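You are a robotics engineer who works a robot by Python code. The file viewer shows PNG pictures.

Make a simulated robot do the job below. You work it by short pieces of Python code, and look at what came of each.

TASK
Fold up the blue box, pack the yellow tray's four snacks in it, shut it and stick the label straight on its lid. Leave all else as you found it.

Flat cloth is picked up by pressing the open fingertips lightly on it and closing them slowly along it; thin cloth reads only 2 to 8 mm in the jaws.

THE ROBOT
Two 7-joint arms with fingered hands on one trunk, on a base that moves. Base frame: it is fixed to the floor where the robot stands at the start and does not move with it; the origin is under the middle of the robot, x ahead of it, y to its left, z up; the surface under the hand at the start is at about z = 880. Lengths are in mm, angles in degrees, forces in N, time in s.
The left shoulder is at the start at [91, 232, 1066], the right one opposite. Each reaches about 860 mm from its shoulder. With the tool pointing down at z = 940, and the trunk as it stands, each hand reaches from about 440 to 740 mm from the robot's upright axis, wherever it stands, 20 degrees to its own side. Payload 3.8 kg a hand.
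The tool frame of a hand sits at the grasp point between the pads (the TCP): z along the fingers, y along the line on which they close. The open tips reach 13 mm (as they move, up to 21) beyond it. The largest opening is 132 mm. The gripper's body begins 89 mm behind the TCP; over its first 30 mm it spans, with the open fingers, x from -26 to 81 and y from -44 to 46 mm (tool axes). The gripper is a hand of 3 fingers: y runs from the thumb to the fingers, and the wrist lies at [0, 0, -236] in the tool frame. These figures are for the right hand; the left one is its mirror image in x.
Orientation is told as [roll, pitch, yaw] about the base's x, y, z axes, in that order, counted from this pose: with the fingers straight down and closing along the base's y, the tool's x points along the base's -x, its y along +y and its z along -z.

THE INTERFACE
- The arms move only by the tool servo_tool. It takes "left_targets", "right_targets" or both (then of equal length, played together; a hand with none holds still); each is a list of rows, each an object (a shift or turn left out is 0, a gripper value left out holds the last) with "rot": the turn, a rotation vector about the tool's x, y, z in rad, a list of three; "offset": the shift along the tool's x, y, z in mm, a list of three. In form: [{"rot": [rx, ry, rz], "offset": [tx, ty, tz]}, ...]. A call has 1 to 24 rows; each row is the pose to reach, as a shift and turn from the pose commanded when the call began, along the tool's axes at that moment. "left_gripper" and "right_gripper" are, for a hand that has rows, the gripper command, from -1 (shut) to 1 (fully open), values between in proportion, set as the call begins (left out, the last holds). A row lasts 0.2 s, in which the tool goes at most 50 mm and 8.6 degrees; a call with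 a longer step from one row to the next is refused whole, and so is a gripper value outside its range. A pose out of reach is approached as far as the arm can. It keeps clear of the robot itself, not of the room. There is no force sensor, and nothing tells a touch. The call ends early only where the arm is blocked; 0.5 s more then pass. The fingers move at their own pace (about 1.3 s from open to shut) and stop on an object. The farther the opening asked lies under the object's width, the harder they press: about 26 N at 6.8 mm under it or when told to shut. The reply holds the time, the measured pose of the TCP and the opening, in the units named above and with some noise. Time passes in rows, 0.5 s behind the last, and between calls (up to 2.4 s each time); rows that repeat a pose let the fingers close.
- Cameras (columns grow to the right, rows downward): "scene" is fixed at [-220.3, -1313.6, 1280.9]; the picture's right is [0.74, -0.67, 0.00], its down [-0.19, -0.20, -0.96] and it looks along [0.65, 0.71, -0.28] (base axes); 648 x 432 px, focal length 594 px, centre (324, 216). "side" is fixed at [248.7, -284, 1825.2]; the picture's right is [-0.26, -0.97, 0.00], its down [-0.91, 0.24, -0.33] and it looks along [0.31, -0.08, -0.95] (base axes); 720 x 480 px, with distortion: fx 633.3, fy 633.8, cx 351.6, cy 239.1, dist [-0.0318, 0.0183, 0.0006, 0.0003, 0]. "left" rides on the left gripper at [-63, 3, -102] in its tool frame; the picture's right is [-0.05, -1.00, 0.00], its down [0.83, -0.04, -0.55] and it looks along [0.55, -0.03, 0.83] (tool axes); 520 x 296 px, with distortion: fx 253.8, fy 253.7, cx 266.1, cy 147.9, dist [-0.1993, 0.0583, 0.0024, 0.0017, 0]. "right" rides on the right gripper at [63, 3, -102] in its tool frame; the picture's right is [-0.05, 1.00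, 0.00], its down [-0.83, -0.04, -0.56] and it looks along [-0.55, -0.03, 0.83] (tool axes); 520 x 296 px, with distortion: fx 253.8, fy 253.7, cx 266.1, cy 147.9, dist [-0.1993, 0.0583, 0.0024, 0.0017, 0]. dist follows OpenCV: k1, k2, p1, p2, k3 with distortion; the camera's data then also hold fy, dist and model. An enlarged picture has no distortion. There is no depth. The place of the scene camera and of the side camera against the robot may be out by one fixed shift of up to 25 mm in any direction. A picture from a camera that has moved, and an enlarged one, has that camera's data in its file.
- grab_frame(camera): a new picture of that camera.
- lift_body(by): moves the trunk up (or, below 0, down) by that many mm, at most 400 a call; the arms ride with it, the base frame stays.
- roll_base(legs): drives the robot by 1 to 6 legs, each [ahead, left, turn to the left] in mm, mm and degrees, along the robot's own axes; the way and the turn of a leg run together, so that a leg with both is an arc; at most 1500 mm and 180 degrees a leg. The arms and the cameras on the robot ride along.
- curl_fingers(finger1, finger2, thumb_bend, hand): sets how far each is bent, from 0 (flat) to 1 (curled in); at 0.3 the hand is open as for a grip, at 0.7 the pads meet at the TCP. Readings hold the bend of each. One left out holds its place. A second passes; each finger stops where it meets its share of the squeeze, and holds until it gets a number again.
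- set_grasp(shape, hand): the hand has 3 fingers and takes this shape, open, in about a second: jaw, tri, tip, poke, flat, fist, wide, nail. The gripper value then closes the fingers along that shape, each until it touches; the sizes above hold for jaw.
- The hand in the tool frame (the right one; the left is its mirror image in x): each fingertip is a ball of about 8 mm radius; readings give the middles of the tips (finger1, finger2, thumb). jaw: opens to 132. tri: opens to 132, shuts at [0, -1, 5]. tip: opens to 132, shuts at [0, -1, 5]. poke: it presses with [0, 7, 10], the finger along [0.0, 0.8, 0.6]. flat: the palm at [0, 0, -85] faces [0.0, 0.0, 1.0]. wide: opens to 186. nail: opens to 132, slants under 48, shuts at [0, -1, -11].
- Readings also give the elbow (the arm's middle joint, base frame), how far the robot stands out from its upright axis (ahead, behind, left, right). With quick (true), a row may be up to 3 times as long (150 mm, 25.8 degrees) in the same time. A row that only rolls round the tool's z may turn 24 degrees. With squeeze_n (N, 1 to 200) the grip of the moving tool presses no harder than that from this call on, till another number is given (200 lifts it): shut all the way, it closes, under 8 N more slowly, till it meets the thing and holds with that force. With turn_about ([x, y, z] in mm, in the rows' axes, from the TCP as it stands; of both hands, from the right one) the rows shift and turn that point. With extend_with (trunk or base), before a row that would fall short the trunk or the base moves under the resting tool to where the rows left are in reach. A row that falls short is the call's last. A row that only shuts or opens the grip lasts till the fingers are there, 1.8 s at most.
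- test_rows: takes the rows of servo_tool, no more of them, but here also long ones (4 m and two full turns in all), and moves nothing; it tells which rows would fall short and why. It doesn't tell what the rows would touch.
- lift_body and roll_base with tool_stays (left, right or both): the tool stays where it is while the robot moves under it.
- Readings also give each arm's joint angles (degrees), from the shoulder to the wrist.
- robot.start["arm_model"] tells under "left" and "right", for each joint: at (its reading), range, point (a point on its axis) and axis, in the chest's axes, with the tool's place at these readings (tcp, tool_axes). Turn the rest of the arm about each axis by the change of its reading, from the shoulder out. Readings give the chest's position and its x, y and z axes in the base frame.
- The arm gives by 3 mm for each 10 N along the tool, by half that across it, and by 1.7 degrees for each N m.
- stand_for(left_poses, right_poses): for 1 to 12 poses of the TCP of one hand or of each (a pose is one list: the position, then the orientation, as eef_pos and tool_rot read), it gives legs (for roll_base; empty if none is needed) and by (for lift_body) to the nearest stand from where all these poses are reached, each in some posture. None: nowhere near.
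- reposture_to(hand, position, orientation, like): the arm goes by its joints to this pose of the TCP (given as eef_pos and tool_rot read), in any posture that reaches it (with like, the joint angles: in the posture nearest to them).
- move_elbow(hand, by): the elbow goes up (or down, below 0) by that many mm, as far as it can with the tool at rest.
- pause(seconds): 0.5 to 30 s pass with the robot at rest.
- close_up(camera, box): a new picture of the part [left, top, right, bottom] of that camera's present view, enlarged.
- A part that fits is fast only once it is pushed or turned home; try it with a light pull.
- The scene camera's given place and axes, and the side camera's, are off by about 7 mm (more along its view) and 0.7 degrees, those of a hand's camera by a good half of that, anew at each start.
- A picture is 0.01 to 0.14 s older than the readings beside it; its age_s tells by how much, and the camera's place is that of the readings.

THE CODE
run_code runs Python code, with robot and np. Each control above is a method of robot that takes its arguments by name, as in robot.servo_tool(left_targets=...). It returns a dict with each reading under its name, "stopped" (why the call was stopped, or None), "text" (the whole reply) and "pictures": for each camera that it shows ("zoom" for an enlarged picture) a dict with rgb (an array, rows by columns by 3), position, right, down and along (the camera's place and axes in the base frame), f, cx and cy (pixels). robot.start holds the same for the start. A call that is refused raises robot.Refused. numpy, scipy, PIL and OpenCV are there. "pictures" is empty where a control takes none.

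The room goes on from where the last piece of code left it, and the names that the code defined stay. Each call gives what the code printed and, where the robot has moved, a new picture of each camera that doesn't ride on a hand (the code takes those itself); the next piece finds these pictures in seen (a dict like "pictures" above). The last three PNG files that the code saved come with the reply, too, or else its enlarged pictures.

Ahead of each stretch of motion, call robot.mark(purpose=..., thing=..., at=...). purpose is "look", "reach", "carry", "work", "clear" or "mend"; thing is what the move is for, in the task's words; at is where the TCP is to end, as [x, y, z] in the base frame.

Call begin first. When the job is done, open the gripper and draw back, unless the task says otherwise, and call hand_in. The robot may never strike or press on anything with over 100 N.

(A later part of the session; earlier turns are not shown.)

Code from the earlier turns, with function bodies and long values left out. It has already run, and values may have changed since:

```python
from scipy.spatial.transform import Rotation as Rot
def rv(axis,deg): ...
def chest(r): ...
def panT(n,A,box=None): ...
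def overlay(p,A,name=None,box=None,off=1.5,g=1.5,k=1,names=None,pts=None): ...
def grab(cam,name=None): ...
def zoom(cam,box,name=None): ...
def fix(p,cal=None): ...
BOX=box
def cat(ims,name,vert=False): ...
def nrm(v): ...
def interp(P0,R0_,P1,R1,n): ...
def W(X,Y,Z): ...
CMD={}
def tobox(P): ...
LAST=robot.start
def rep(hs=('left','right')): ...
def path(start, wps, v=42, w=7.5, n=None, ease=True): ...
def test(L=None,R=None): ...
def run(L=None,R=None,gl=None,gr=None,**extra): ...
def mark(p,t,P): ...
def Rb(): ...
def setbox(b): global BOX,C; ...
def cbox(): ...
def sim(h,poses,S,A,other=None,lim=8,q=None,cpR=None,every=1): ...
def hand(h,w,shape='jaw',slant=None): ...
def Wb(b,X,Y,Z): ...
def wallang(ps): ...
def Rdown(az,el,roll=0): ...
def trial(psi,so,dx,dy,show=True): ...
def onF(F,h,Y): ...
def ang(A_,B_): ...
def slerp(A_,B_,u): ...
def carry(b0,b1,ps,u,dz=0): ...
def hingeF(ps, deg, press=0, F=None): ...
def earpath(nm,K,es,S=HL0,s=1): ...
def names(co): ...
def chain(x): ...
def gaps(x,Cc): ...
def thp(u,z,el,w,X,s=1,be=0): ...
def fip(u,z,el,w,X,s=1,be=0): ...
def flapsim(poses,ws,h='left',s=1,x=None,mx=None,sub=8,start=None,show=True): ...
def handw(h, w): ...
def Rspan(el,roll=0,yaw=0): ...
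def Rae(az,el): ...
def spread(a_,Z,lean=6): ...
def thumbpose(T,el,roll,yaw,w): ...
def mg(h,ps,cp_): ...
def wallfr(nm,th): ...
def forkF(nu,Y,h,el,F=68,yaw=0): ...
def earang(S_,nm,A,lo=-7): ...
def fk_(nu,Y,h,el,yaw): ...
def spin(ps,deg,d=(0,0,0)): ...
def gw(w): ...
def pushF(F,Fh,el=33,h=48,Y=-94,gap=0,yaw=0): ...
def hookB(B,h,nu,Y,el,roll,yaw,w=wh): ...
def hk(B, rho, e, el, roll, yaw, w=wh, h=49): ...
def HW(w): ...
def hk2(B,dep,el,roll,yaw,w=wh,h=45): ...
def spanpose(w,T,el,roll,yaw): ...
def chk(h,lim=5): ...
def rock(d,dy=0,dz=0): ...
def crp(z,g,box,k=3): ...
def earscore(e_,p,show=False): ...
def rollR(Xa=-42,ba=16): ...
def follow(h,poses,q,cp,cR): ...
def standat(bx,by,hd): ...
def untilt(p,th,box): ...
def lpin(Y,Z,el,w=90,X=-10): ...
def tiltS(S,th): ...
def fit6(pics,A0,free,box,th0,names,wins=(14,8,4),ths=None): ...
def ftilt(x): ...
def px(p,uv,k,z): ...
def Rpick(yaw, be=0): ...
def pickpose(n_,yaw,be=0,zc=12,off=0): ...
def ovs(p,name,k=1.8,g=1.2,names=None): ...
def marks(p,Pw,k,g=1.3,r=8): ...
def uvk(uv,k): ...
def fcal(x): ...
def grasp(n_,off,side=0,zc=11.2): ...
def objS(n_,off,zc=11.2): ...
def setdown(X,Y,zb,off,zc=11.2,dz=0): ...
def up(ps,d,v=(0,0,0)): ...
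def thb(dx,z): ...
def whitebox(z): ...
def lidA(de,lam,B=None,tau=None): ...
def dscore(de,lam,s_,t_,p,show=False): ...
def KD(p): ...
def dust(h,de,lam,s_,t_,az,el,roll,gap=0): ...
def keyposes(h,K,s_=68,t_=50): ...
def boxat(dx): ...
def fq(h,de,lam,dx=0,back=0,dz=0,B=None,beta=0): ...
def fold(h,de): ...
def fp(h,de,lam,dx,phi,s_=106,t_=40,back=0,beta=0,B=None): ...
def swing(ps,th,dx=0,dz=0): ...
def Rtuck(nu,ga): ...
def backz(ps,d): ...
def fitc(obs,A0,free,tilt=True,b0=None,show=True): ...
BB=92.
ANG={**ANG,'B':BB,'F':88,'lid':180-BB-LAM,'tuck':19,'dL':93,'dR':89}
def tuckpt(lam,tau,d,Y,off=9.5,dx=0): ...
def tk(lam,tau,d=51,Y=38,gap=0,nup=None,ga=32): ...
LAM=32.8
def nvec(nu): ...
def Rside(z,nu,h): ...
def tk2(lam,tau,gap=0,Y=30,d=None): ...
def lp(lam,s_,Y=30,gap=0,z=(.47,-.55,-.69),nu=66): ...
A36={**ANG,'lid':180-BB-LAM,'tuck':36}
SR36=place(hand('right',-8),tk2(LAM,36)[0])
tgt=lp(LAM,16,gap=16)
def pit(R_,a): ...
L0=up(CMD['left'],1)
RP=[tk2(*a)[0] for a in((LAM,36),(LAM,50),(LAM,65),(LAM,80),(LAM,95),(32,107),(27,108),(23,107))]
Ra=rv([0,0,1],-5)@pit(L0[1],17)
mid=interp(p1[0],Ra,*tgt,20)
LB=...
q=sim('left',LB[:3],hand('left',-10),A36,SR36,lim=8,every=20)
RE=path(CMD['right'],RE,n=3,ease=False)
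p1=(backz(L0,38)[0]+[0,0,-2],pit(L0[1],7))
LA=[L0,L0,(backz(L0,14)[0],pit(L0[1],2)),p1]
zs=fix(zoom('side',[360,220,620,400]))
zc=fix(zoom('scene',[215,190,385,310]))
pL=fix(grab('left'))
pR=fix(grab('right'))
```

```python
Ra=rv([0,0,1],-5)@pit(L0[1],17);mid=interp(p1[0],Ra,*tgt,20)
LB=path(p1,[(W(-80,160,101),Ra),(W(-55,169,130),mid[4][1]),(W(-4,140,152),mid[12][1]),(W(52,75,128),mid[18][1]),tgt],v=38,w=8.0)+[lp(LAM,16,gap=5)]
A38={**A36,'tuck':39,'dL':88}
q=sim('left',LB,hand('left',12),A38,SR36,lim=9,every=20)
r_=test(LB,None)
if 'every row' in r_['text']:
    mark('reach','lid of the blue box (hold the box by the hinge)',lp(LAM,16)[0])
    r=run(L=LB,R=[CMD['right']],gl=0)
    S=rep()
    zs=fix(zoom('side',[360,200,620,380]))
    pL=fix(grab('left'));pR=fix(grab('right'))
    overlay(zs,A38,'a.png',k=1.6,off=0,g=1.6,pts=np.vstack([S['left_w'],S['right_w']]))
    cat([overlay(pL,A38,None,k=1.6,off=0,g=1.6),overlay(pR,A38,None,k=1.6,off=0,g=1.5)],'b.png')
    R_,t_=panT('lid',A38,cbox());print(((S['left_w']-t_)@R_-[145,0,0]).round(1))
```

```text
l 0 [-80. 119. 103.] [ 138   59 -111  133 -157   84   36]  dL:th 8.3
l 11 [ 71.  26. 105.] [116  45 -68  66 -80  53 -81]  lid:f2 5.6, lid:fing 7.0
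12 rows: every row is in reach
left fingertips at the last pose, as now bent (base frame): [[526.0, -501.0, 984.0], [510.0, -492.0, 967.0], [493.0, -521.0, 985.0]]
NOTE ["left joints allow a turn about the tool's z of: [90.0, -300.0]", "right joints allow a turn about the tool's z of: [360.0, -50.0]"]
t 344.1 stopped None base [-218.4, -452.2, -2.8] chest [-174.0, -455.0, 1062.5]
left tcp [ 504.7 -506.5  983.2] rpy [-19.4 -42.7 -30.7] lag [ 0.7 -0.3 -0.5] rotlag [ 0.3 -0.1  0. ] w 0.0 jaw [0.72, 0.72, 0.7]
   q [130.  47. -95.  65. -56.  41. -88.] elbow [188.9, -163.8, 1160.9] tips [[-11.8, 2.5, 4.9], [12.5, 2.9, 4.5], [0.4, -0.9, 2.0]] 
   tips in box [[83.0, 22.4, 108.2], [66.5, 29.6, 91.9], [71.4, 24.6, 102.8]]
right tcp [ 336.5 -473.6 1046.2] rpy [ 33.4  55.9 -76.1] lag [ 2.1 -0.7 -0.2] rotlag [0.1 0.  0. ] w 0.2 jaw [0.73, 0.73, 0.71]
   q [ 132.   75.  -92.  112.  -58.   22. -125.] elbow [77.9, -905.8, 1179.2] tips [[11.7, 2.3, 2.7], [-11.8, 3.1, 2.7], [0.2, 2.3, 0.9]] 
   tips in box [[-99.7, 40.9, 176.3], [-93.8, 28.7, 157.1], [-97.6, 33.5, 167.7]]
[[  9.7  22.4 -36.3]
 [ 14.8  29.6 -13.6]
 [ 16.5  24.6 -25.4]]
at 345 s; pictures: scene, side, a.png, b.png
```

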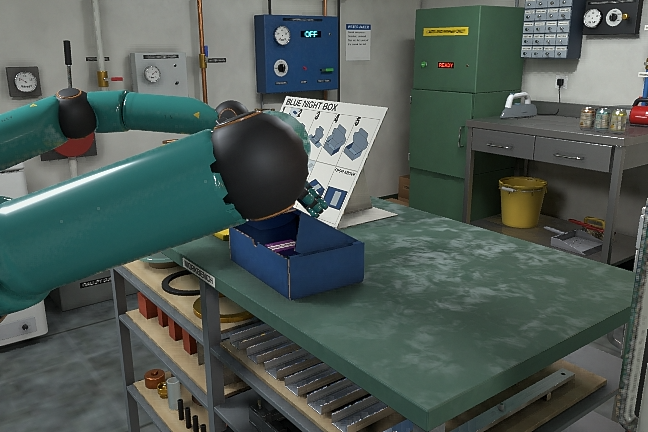

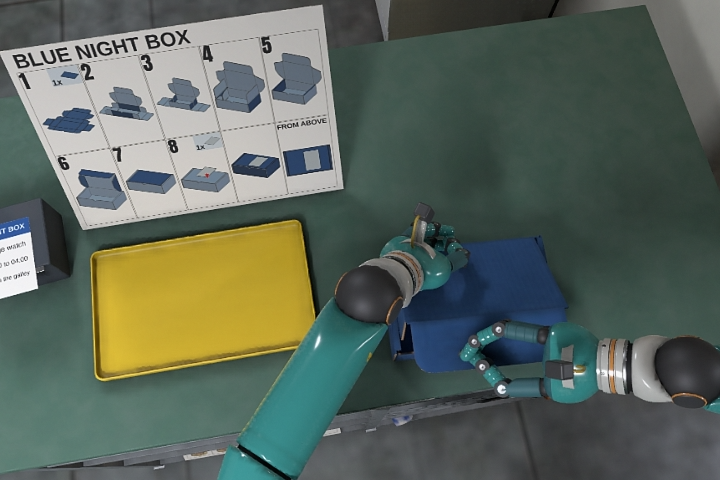

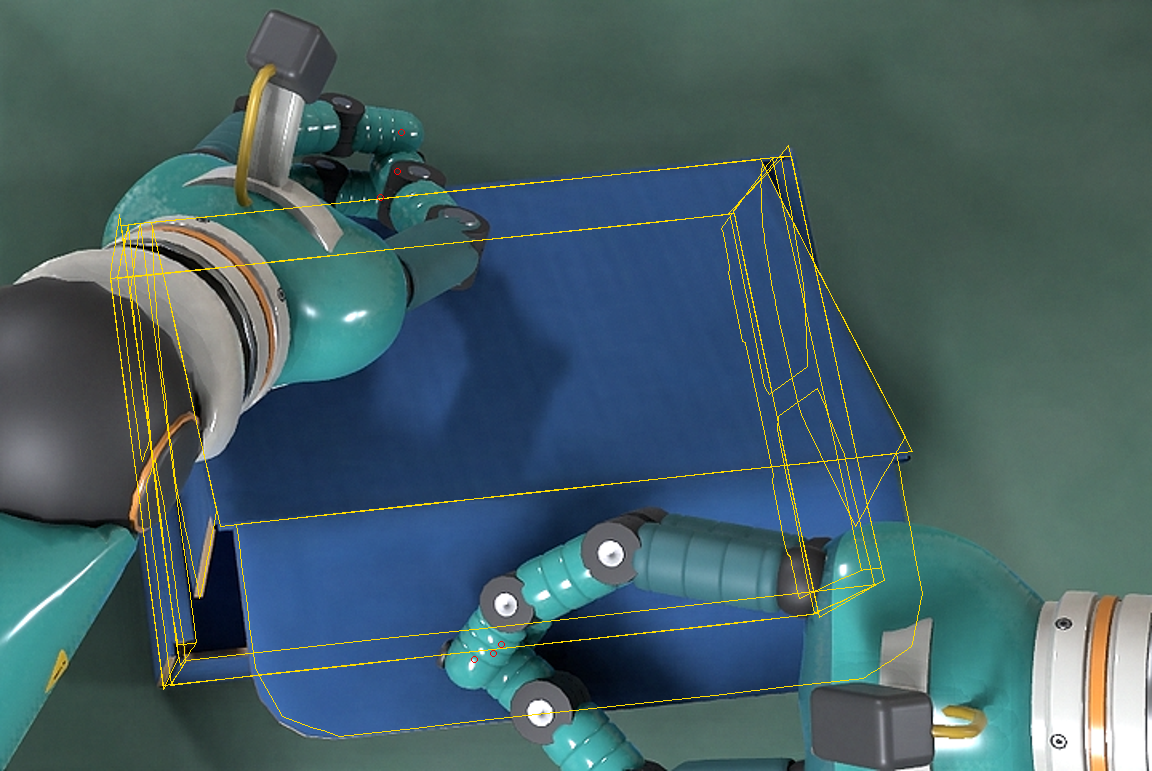

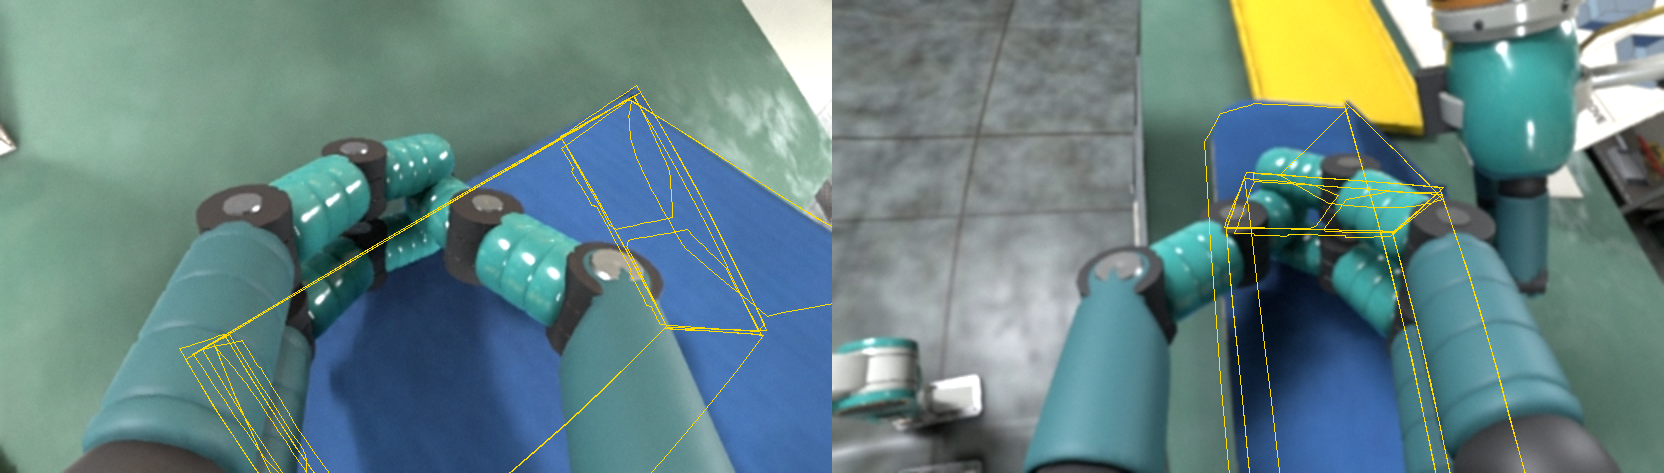

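```python
PLd=up(CMD['left'],-8.5)
RP=[CMD['right']]+[tk2(32.5,t)[0] for t in(41,49,58,67,76,85,94,102,108)]
print([round(np.degrees(Rot.from_matrix(a[1].T@b[1]).magnitude()),1) for a,b in zip([CMD['right']]+RP,RP)])
mark('work','tuck flap of the blue box lid',RP[-1][0])
r=run(L=[up(CMD['left'],-5.5),PLd],R=RP)
S=rep()
Ae=tk2(32.5,105)[1];Ae['dL']=88
zs=fix(zoom('side',[360,200,620,380]));zc=fix(zoom('scene',[215,190,385,310]))
pL=fix(grab('left'));pR=fix(grab('right'))
overlay(zs,Ae,'a.png',k=1.8,off=0,g=1.6)
cat([overlay(pL,Ae,None,k=2.4,off=0,g=1.6),overlay(pR,Ae,None,k=2.4,off=0,g=1.5)],'b.png',True)
overlay(zc,Ae,'c.png',k=1.8,off=0,g=1.8)
```

```text
[np.float64(0.0), np.float64(3.7), np.float64(5.6), np.float64(6.5), np.float64(6.7), np.float64(6.9), np.float64(7.1), np.float64(7.2), np.float64(6.5), np.float64(4.9)]
NOTE ["left joints allow a turn about the tool's z of: [90.0, -300.0]", "right joints allow a turn about the tool's z of: [360.0, -110.0]"]
t 347.2 stopped None base [-218.4, -452.2, -2.8] chest [-174.7, -455.5, 1064.4]
left tcp [ 504.4 -505.6  976.6] rpy [-19.4 -42.8 -30.6] lag [0.4 0.6 1.4] rotlag [ 0.3 -0.2  0.1] w 0.0 jaw [0.72, 0.72, 0.7]
   q [129.  47. -95.  66. -56.  39. -88.] elbow [190.1, -164.0, 1157.0] tips [[-11.8, 2.5, 4.9], [12.5, 2.9, 4.5], [0.4, -0.9, 2.0]] 
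   tips in box [[82.6, 23.3, 101.6], [66.1, 30.4, 85.3], [71.0, 25.5, 96.2]]
right tcp [ 354.4 -475.6  993.1] rpy [ 58.9   6.8 -46. ] lag [0.2 1.2 1.1] rotlag [ 0.  -0.1  0. ] w 0.2 jaw [0.71, 0.72, 0.7]
   q [ 140.   69. -108.  119. -128.   21. -108.] elbow [88.6, -877.3, 1211.3] tips [[11.8, 4.7, 5.3], [-11.9, 3.5, 4.1], [-0.1, 0.1, 1.3]] 
   tips in box [[-87.0, 46.2, 116.8], [-69.3, 30.7, 113.6], [-81.3, 34.5, 113.5]]
at 348 s; pictures: scene, side, a.png, b.png, c.png
```

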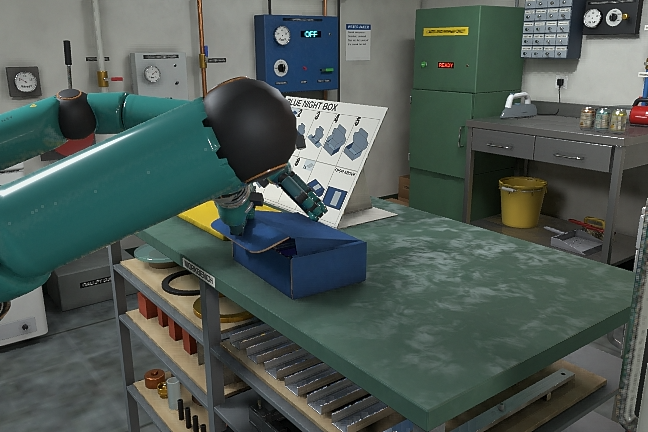

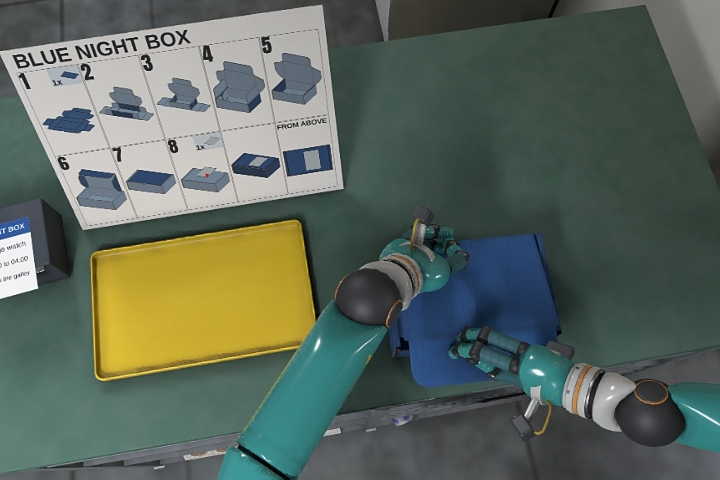

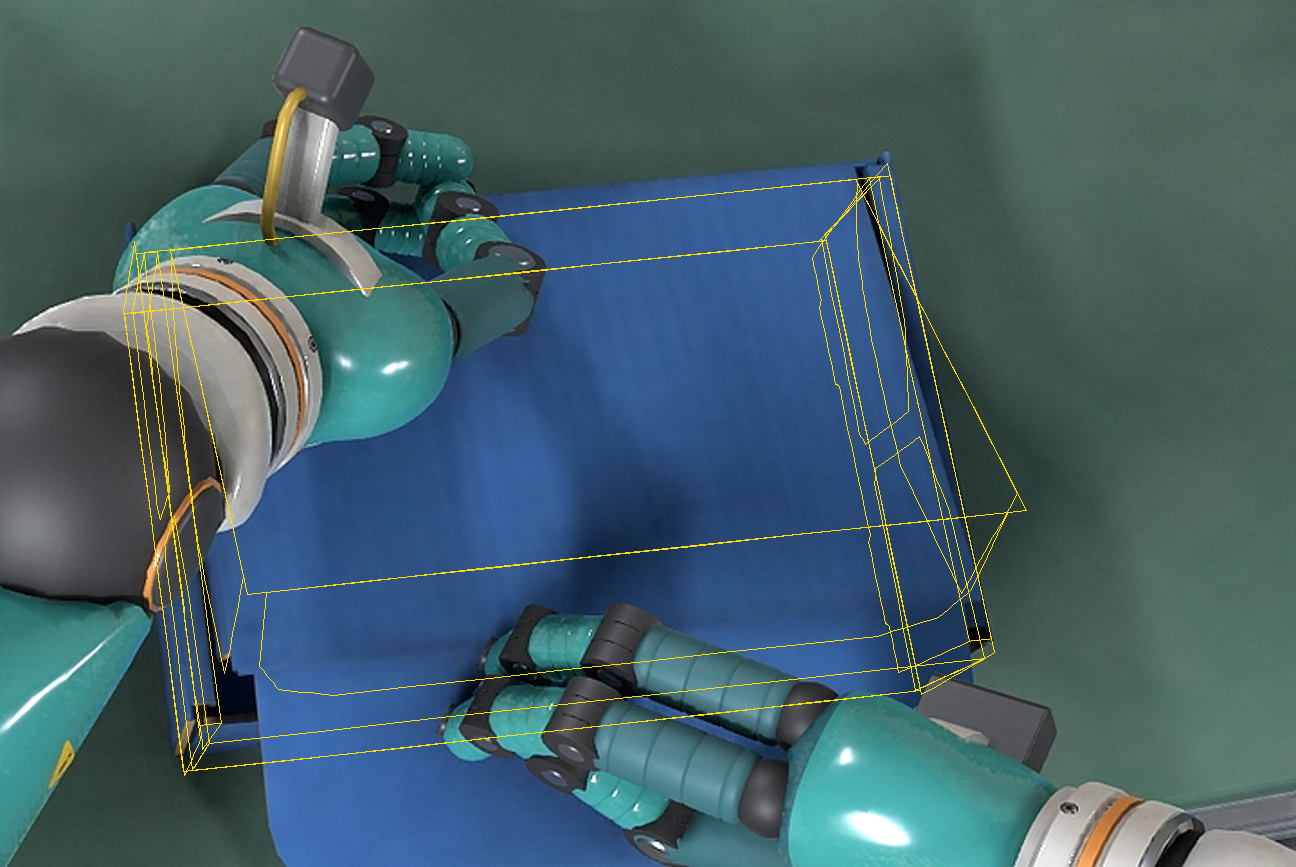

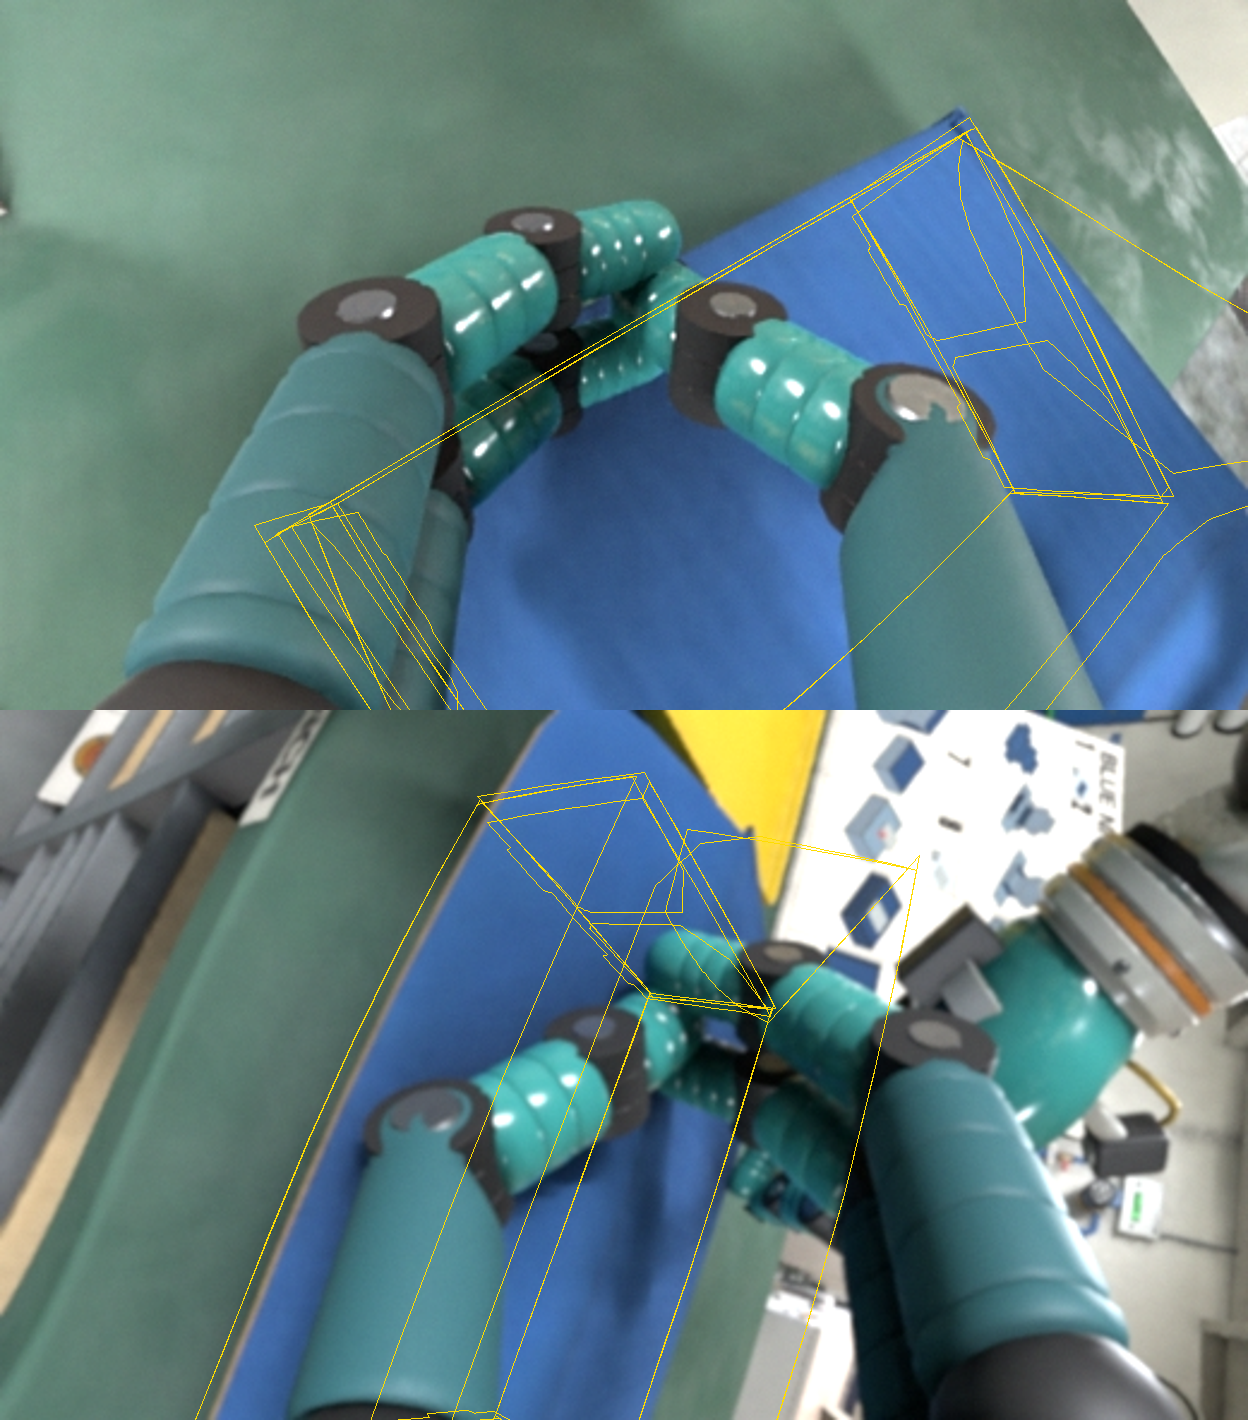

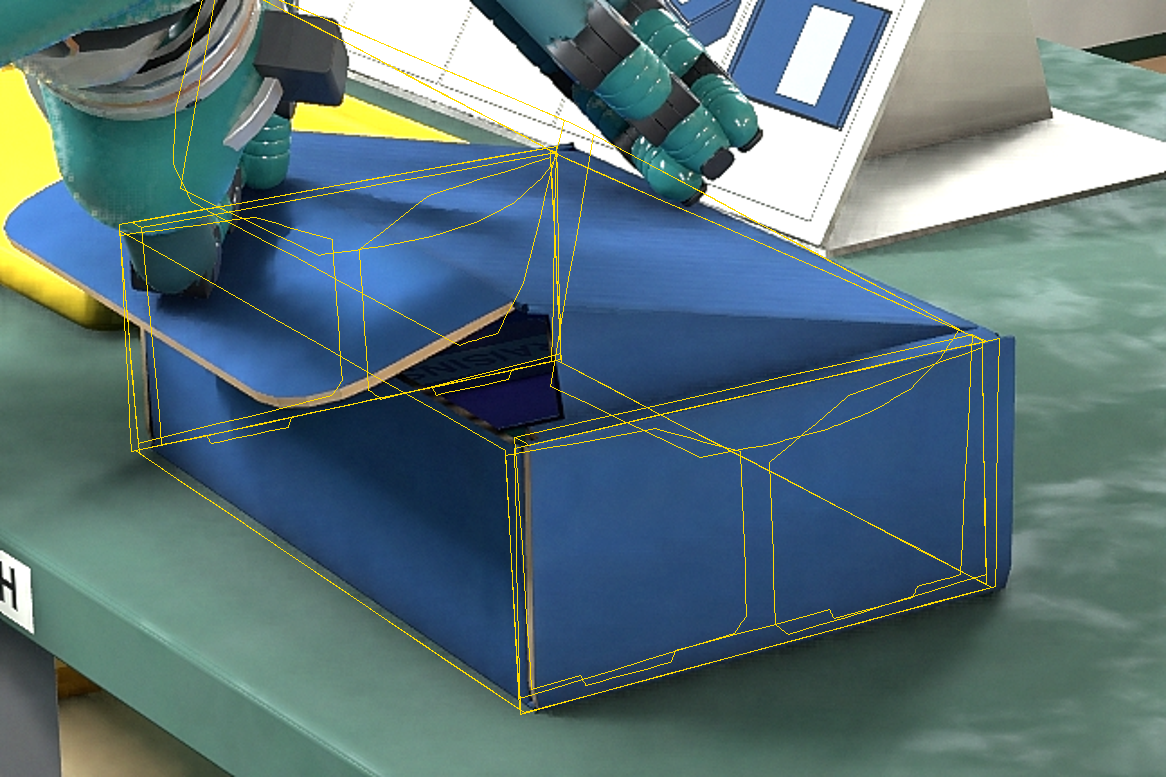

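```python
zs=fix(zoom('side',[370,215,610,400]));zc=fix(zoom('scene',[205,195,385,310]))
b0={'c':BOX['c']+Rb()@np.array([4.5,0,0]),'yaw':BOX['yaw']-0.4}
A0={**ANG,'lid':180-BB-12,'tuck':33,'dL':88}
overlay(zs,A0,'a.png',k=2,off=0,g=1.6,box=b0);overlay(zc,A0,'c.png',k=2,off=0,g=1.8,box=b0)
overlay(pR,A0,'b.png',k=2.6,off=0,g=1.5,box=b0)
```

```text
at 350 s; pictures: a.png, c.png, b.png
```

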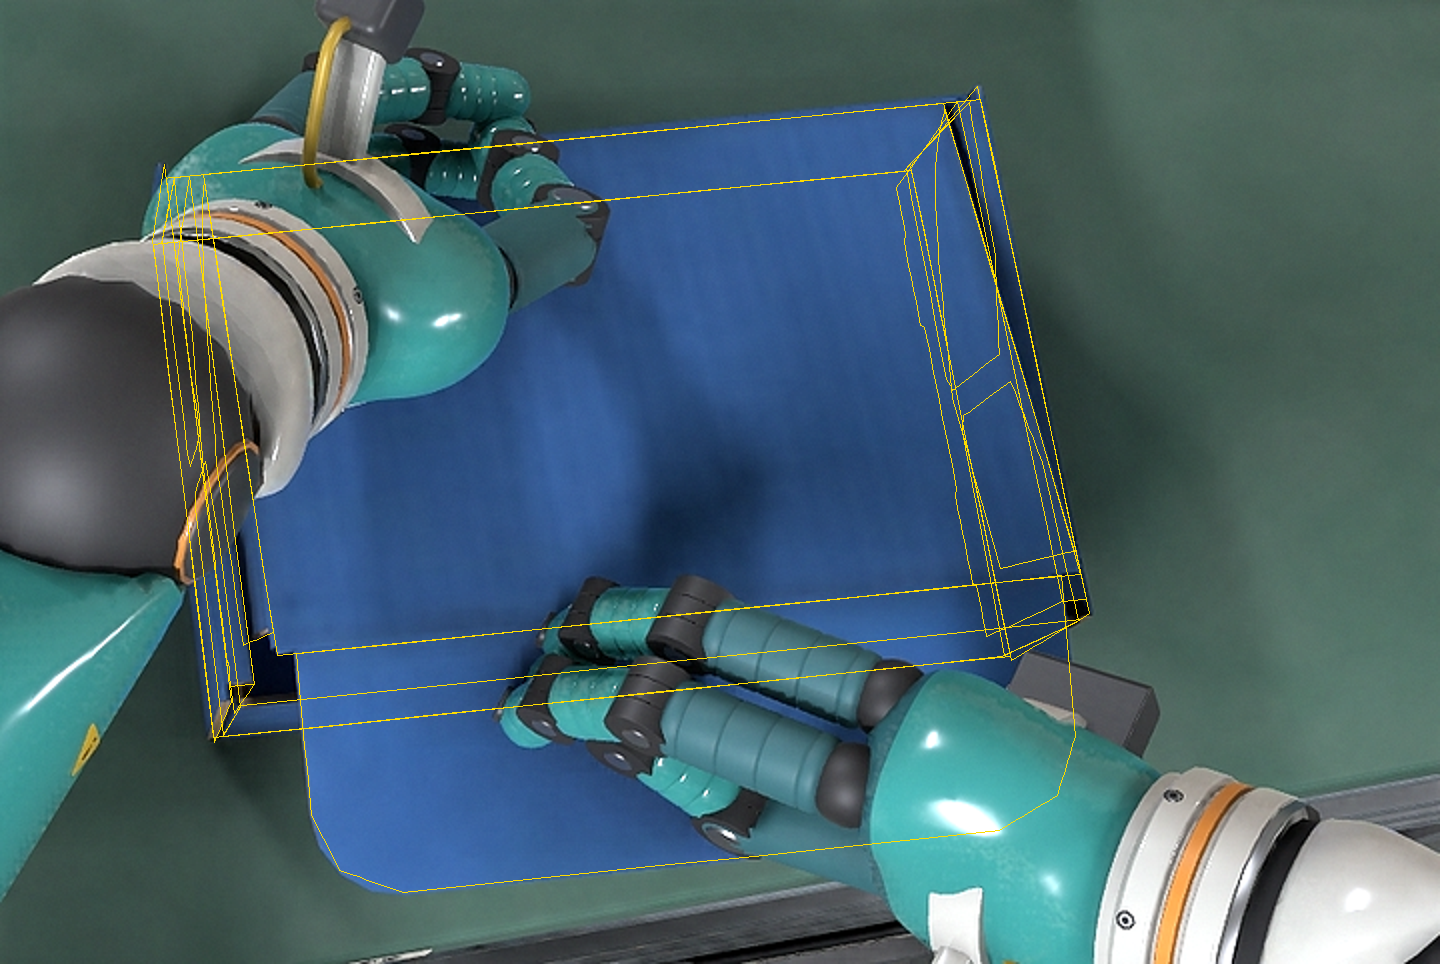

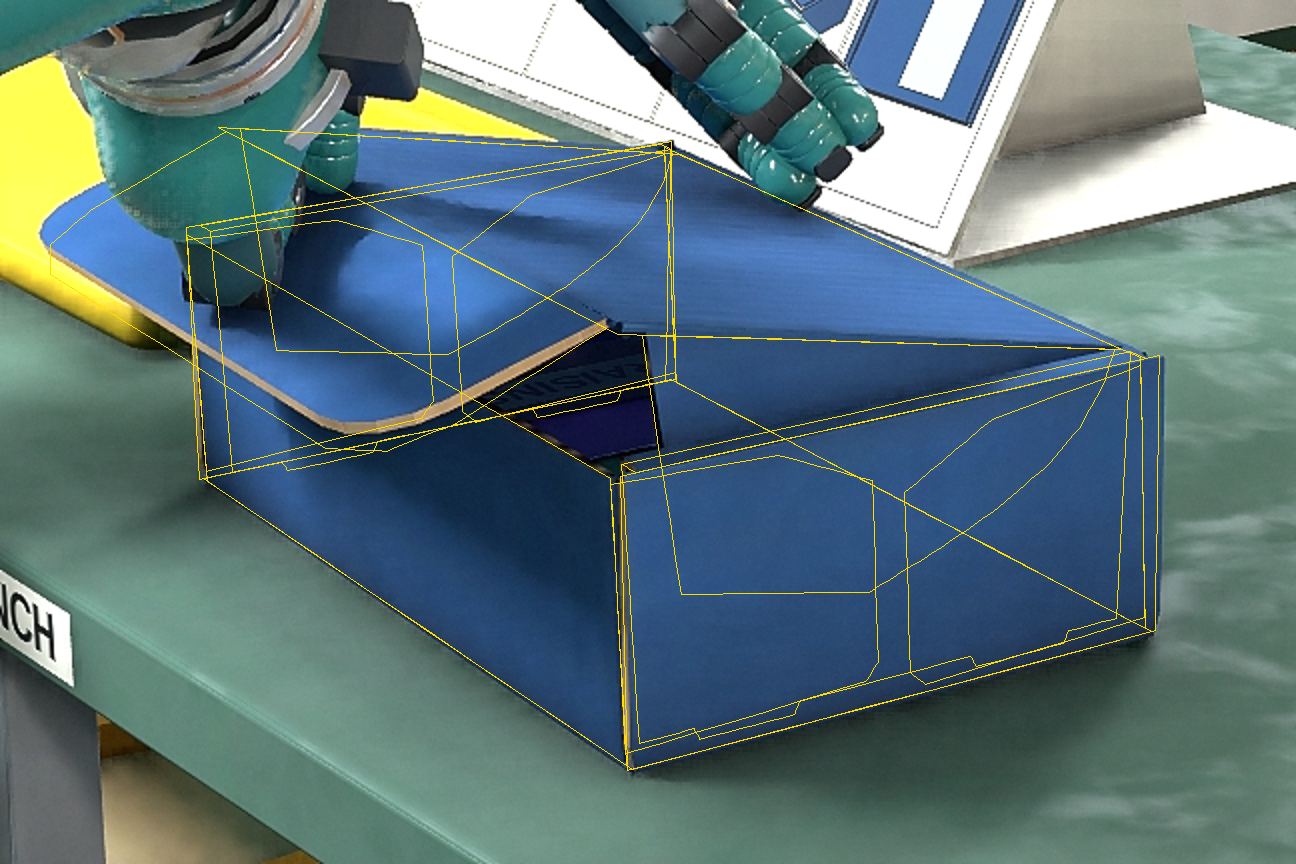

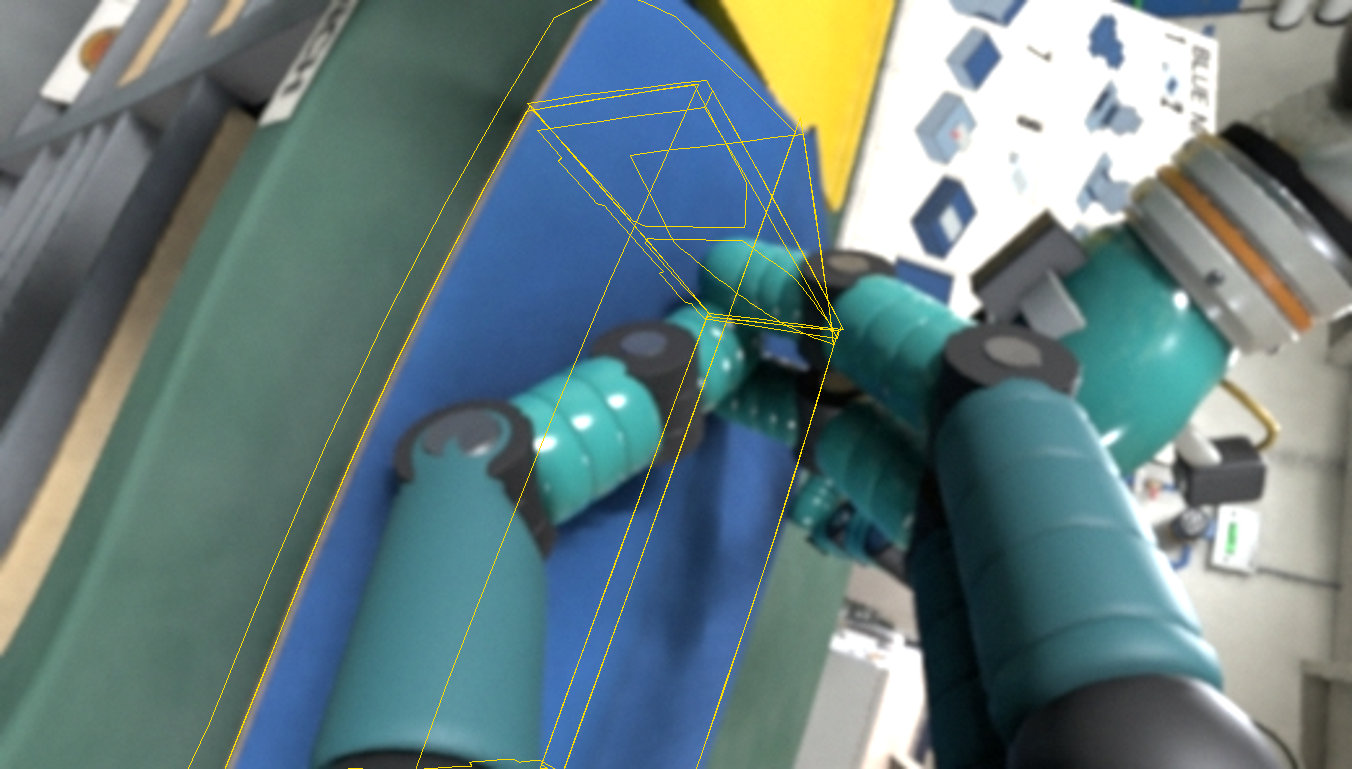

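```python
setbox({'c':BOX['c']+Rb()@np.array([5,0.5,0]),'yaw':BOX['yaw']-0.4})
print(BOX,tobox(CMD['right'][0]).round(),tobox(CMD['left'][0]).round())
def Rv(nup,ga=15,dn=10):
    # side of the closed right hand faces the box; dn tips the fingers down
    n_=nvec(nup);z=np.array([0,np.cos(np.radians(ga)),0])-np.sin(np.radians(ga))*n_
    z=nrm(z+np.array([0,0,-np.tan(np.radians(dn))]));return Rside(z,nup,'right')
Rg=Rv(188)
print((Rb().T@Rg).round(2),np.degrees(Rot.from_matrix(CMD['right'][1].T@Rg).magnitude()))
mid=interp(*CMD['right'],W(-165,30,150),Rg,10)
RA=path(CMD['right'],[(W(-100,32,146),mid[1][1]),(W(-150,32,158),mid[5][1])],v=26,w=7)
print(len(RA));sim('right',RA,hand('right',-8),{**ANG,'lid':180-BB-13,'tuck':30},lim=10)
r_=test(None,RA+[(W(-160,32,120),Rg),(W(-150,32,100),Rg)])
```

```text
{'c': array([ 435.2, -521.8,  883. ]), 'yaw': -9.3} [-87.  31. 113.] [65. 26. 96.]
[[-1.  -0.1  0.2]
 [ 0.2  0.2  1. ]
 [-0.2  1.  -0.1]] 37.11624152538413
5
r 0 [-91.  32. 124.] [ 131   72  -96  120 -123   25 -118]  tuck:th 9.3, tuck:thumb 6.4
r 1 [-99.  32. 145.] [ 127   74  -89  121 -121   25 -124]  
r 2 [-119.   32.  151.] [ 120   76  -82  125 -126   23 -125]  
r 3 [-140.   32.  156.] [ 113   77  -76  129 -131   22 -127]  
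r 4 [-150.   32.  158.] [ 109   78  -71  130 -132   21 -129]  
7 rows: every row is in reach
right fingertips at the last pose, as now bent (base frame): [[284.0, -457.0, 979.0], [306.0, -466.0, 983.0], [294.0, -465.0, 980.0]]
at 352 s; pictures: scene, side
```

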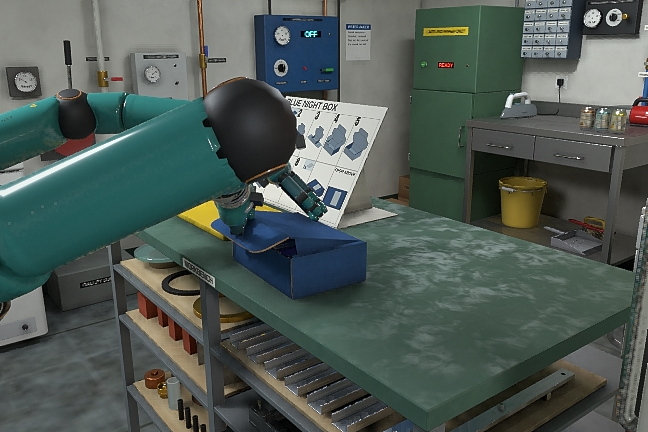

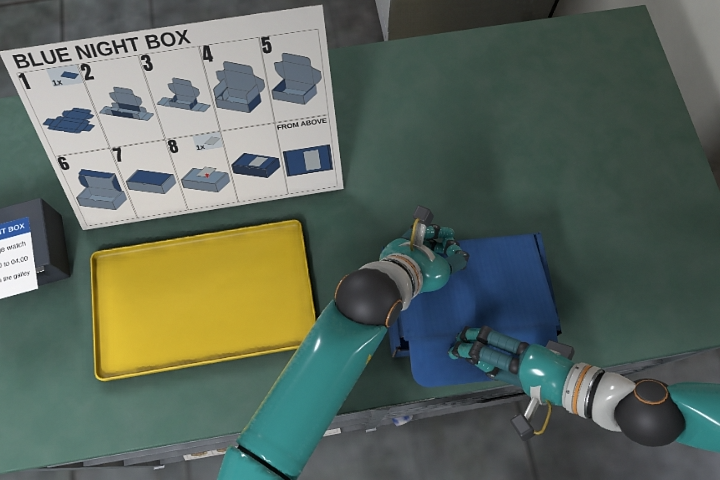

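```python
mark('mend','tuck flap (it stayed outside the front wall)',RA[-1][0])
r=run(L=[CMD['left']],R=RA)
S=rep()
zs=fix(zoom('side',[370,215,610,400]));zc=fix(zoom('scene',[205,195,385,310]))
pL=fix(grab('left'));pR=fix(grab('right'))
A0={**ANG,'lid':180-BB-13,'tuck':29,'dL':88}
overlay(zs,A0,'a.png',k=1.8,off=0,g=1.6);overlay(zc,A0,'c.png',k=2,off=0,g=1.8)
overlay(pR,A0,'b.png',k=2.6,off=0,g=1.5)
```

```text
NOTE ["left joints allow a turn about the tool's z of: [90.0, -300.0]", "right joints allow a turn about the tool's z of: [360.0, -80.0]"]
t 353.7 stopped None base [-218.4, -452.2, -2.8] chest [-173.6, -454.1, 1065.6]
left tcp [ 504.7 -505.4  976.6] rpy [-19.4 -42.8 -30.6] lag [0.7 0.8 1.4] rotlag [ 0.3 -0.2  0.1] w 0.0 jaw [0.72, 0.73, 0.7]
   q [129.  47. -95.  66. -56.  39. -88.] elbow [190.1, -164.0, 1157.0] tips [[-11.8, 2.5, 4.9], [12.5, 2.9, 4.5], [0.4, -0.9, 2.0]] 
   tips in box [[77.7, 23.6, 101.6], [61.1, 30.6, 85.3], [66.1, 25.7, 96.2]]
right tcp [ 291.5 -467.9 1036.1] rpy [ 73.3  -2.4 -31.3] lag [-0.9 -1.9 -0.9] rotlag [-0.2 -0.  -0.1] w 0.2 jaw [0.72, 0.72, 0.7]
   q [ 124.   80.  -90.  131. -151.   16. -107.] elbow [60.2, -930.1, 1160.3] tips [[12.2, 2.5, 4.0], [-11.7, 2.7, 4.2], [-0.9, 0.3, 0.5]] 
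   tips in box [[-160.2, 38.8, 157.8], [-138.0, 30.0, 159.0], [-149.5, 30.1, 157.3]]
at 354 s; pictures: scene, side, a.png, c.png, b.png
```

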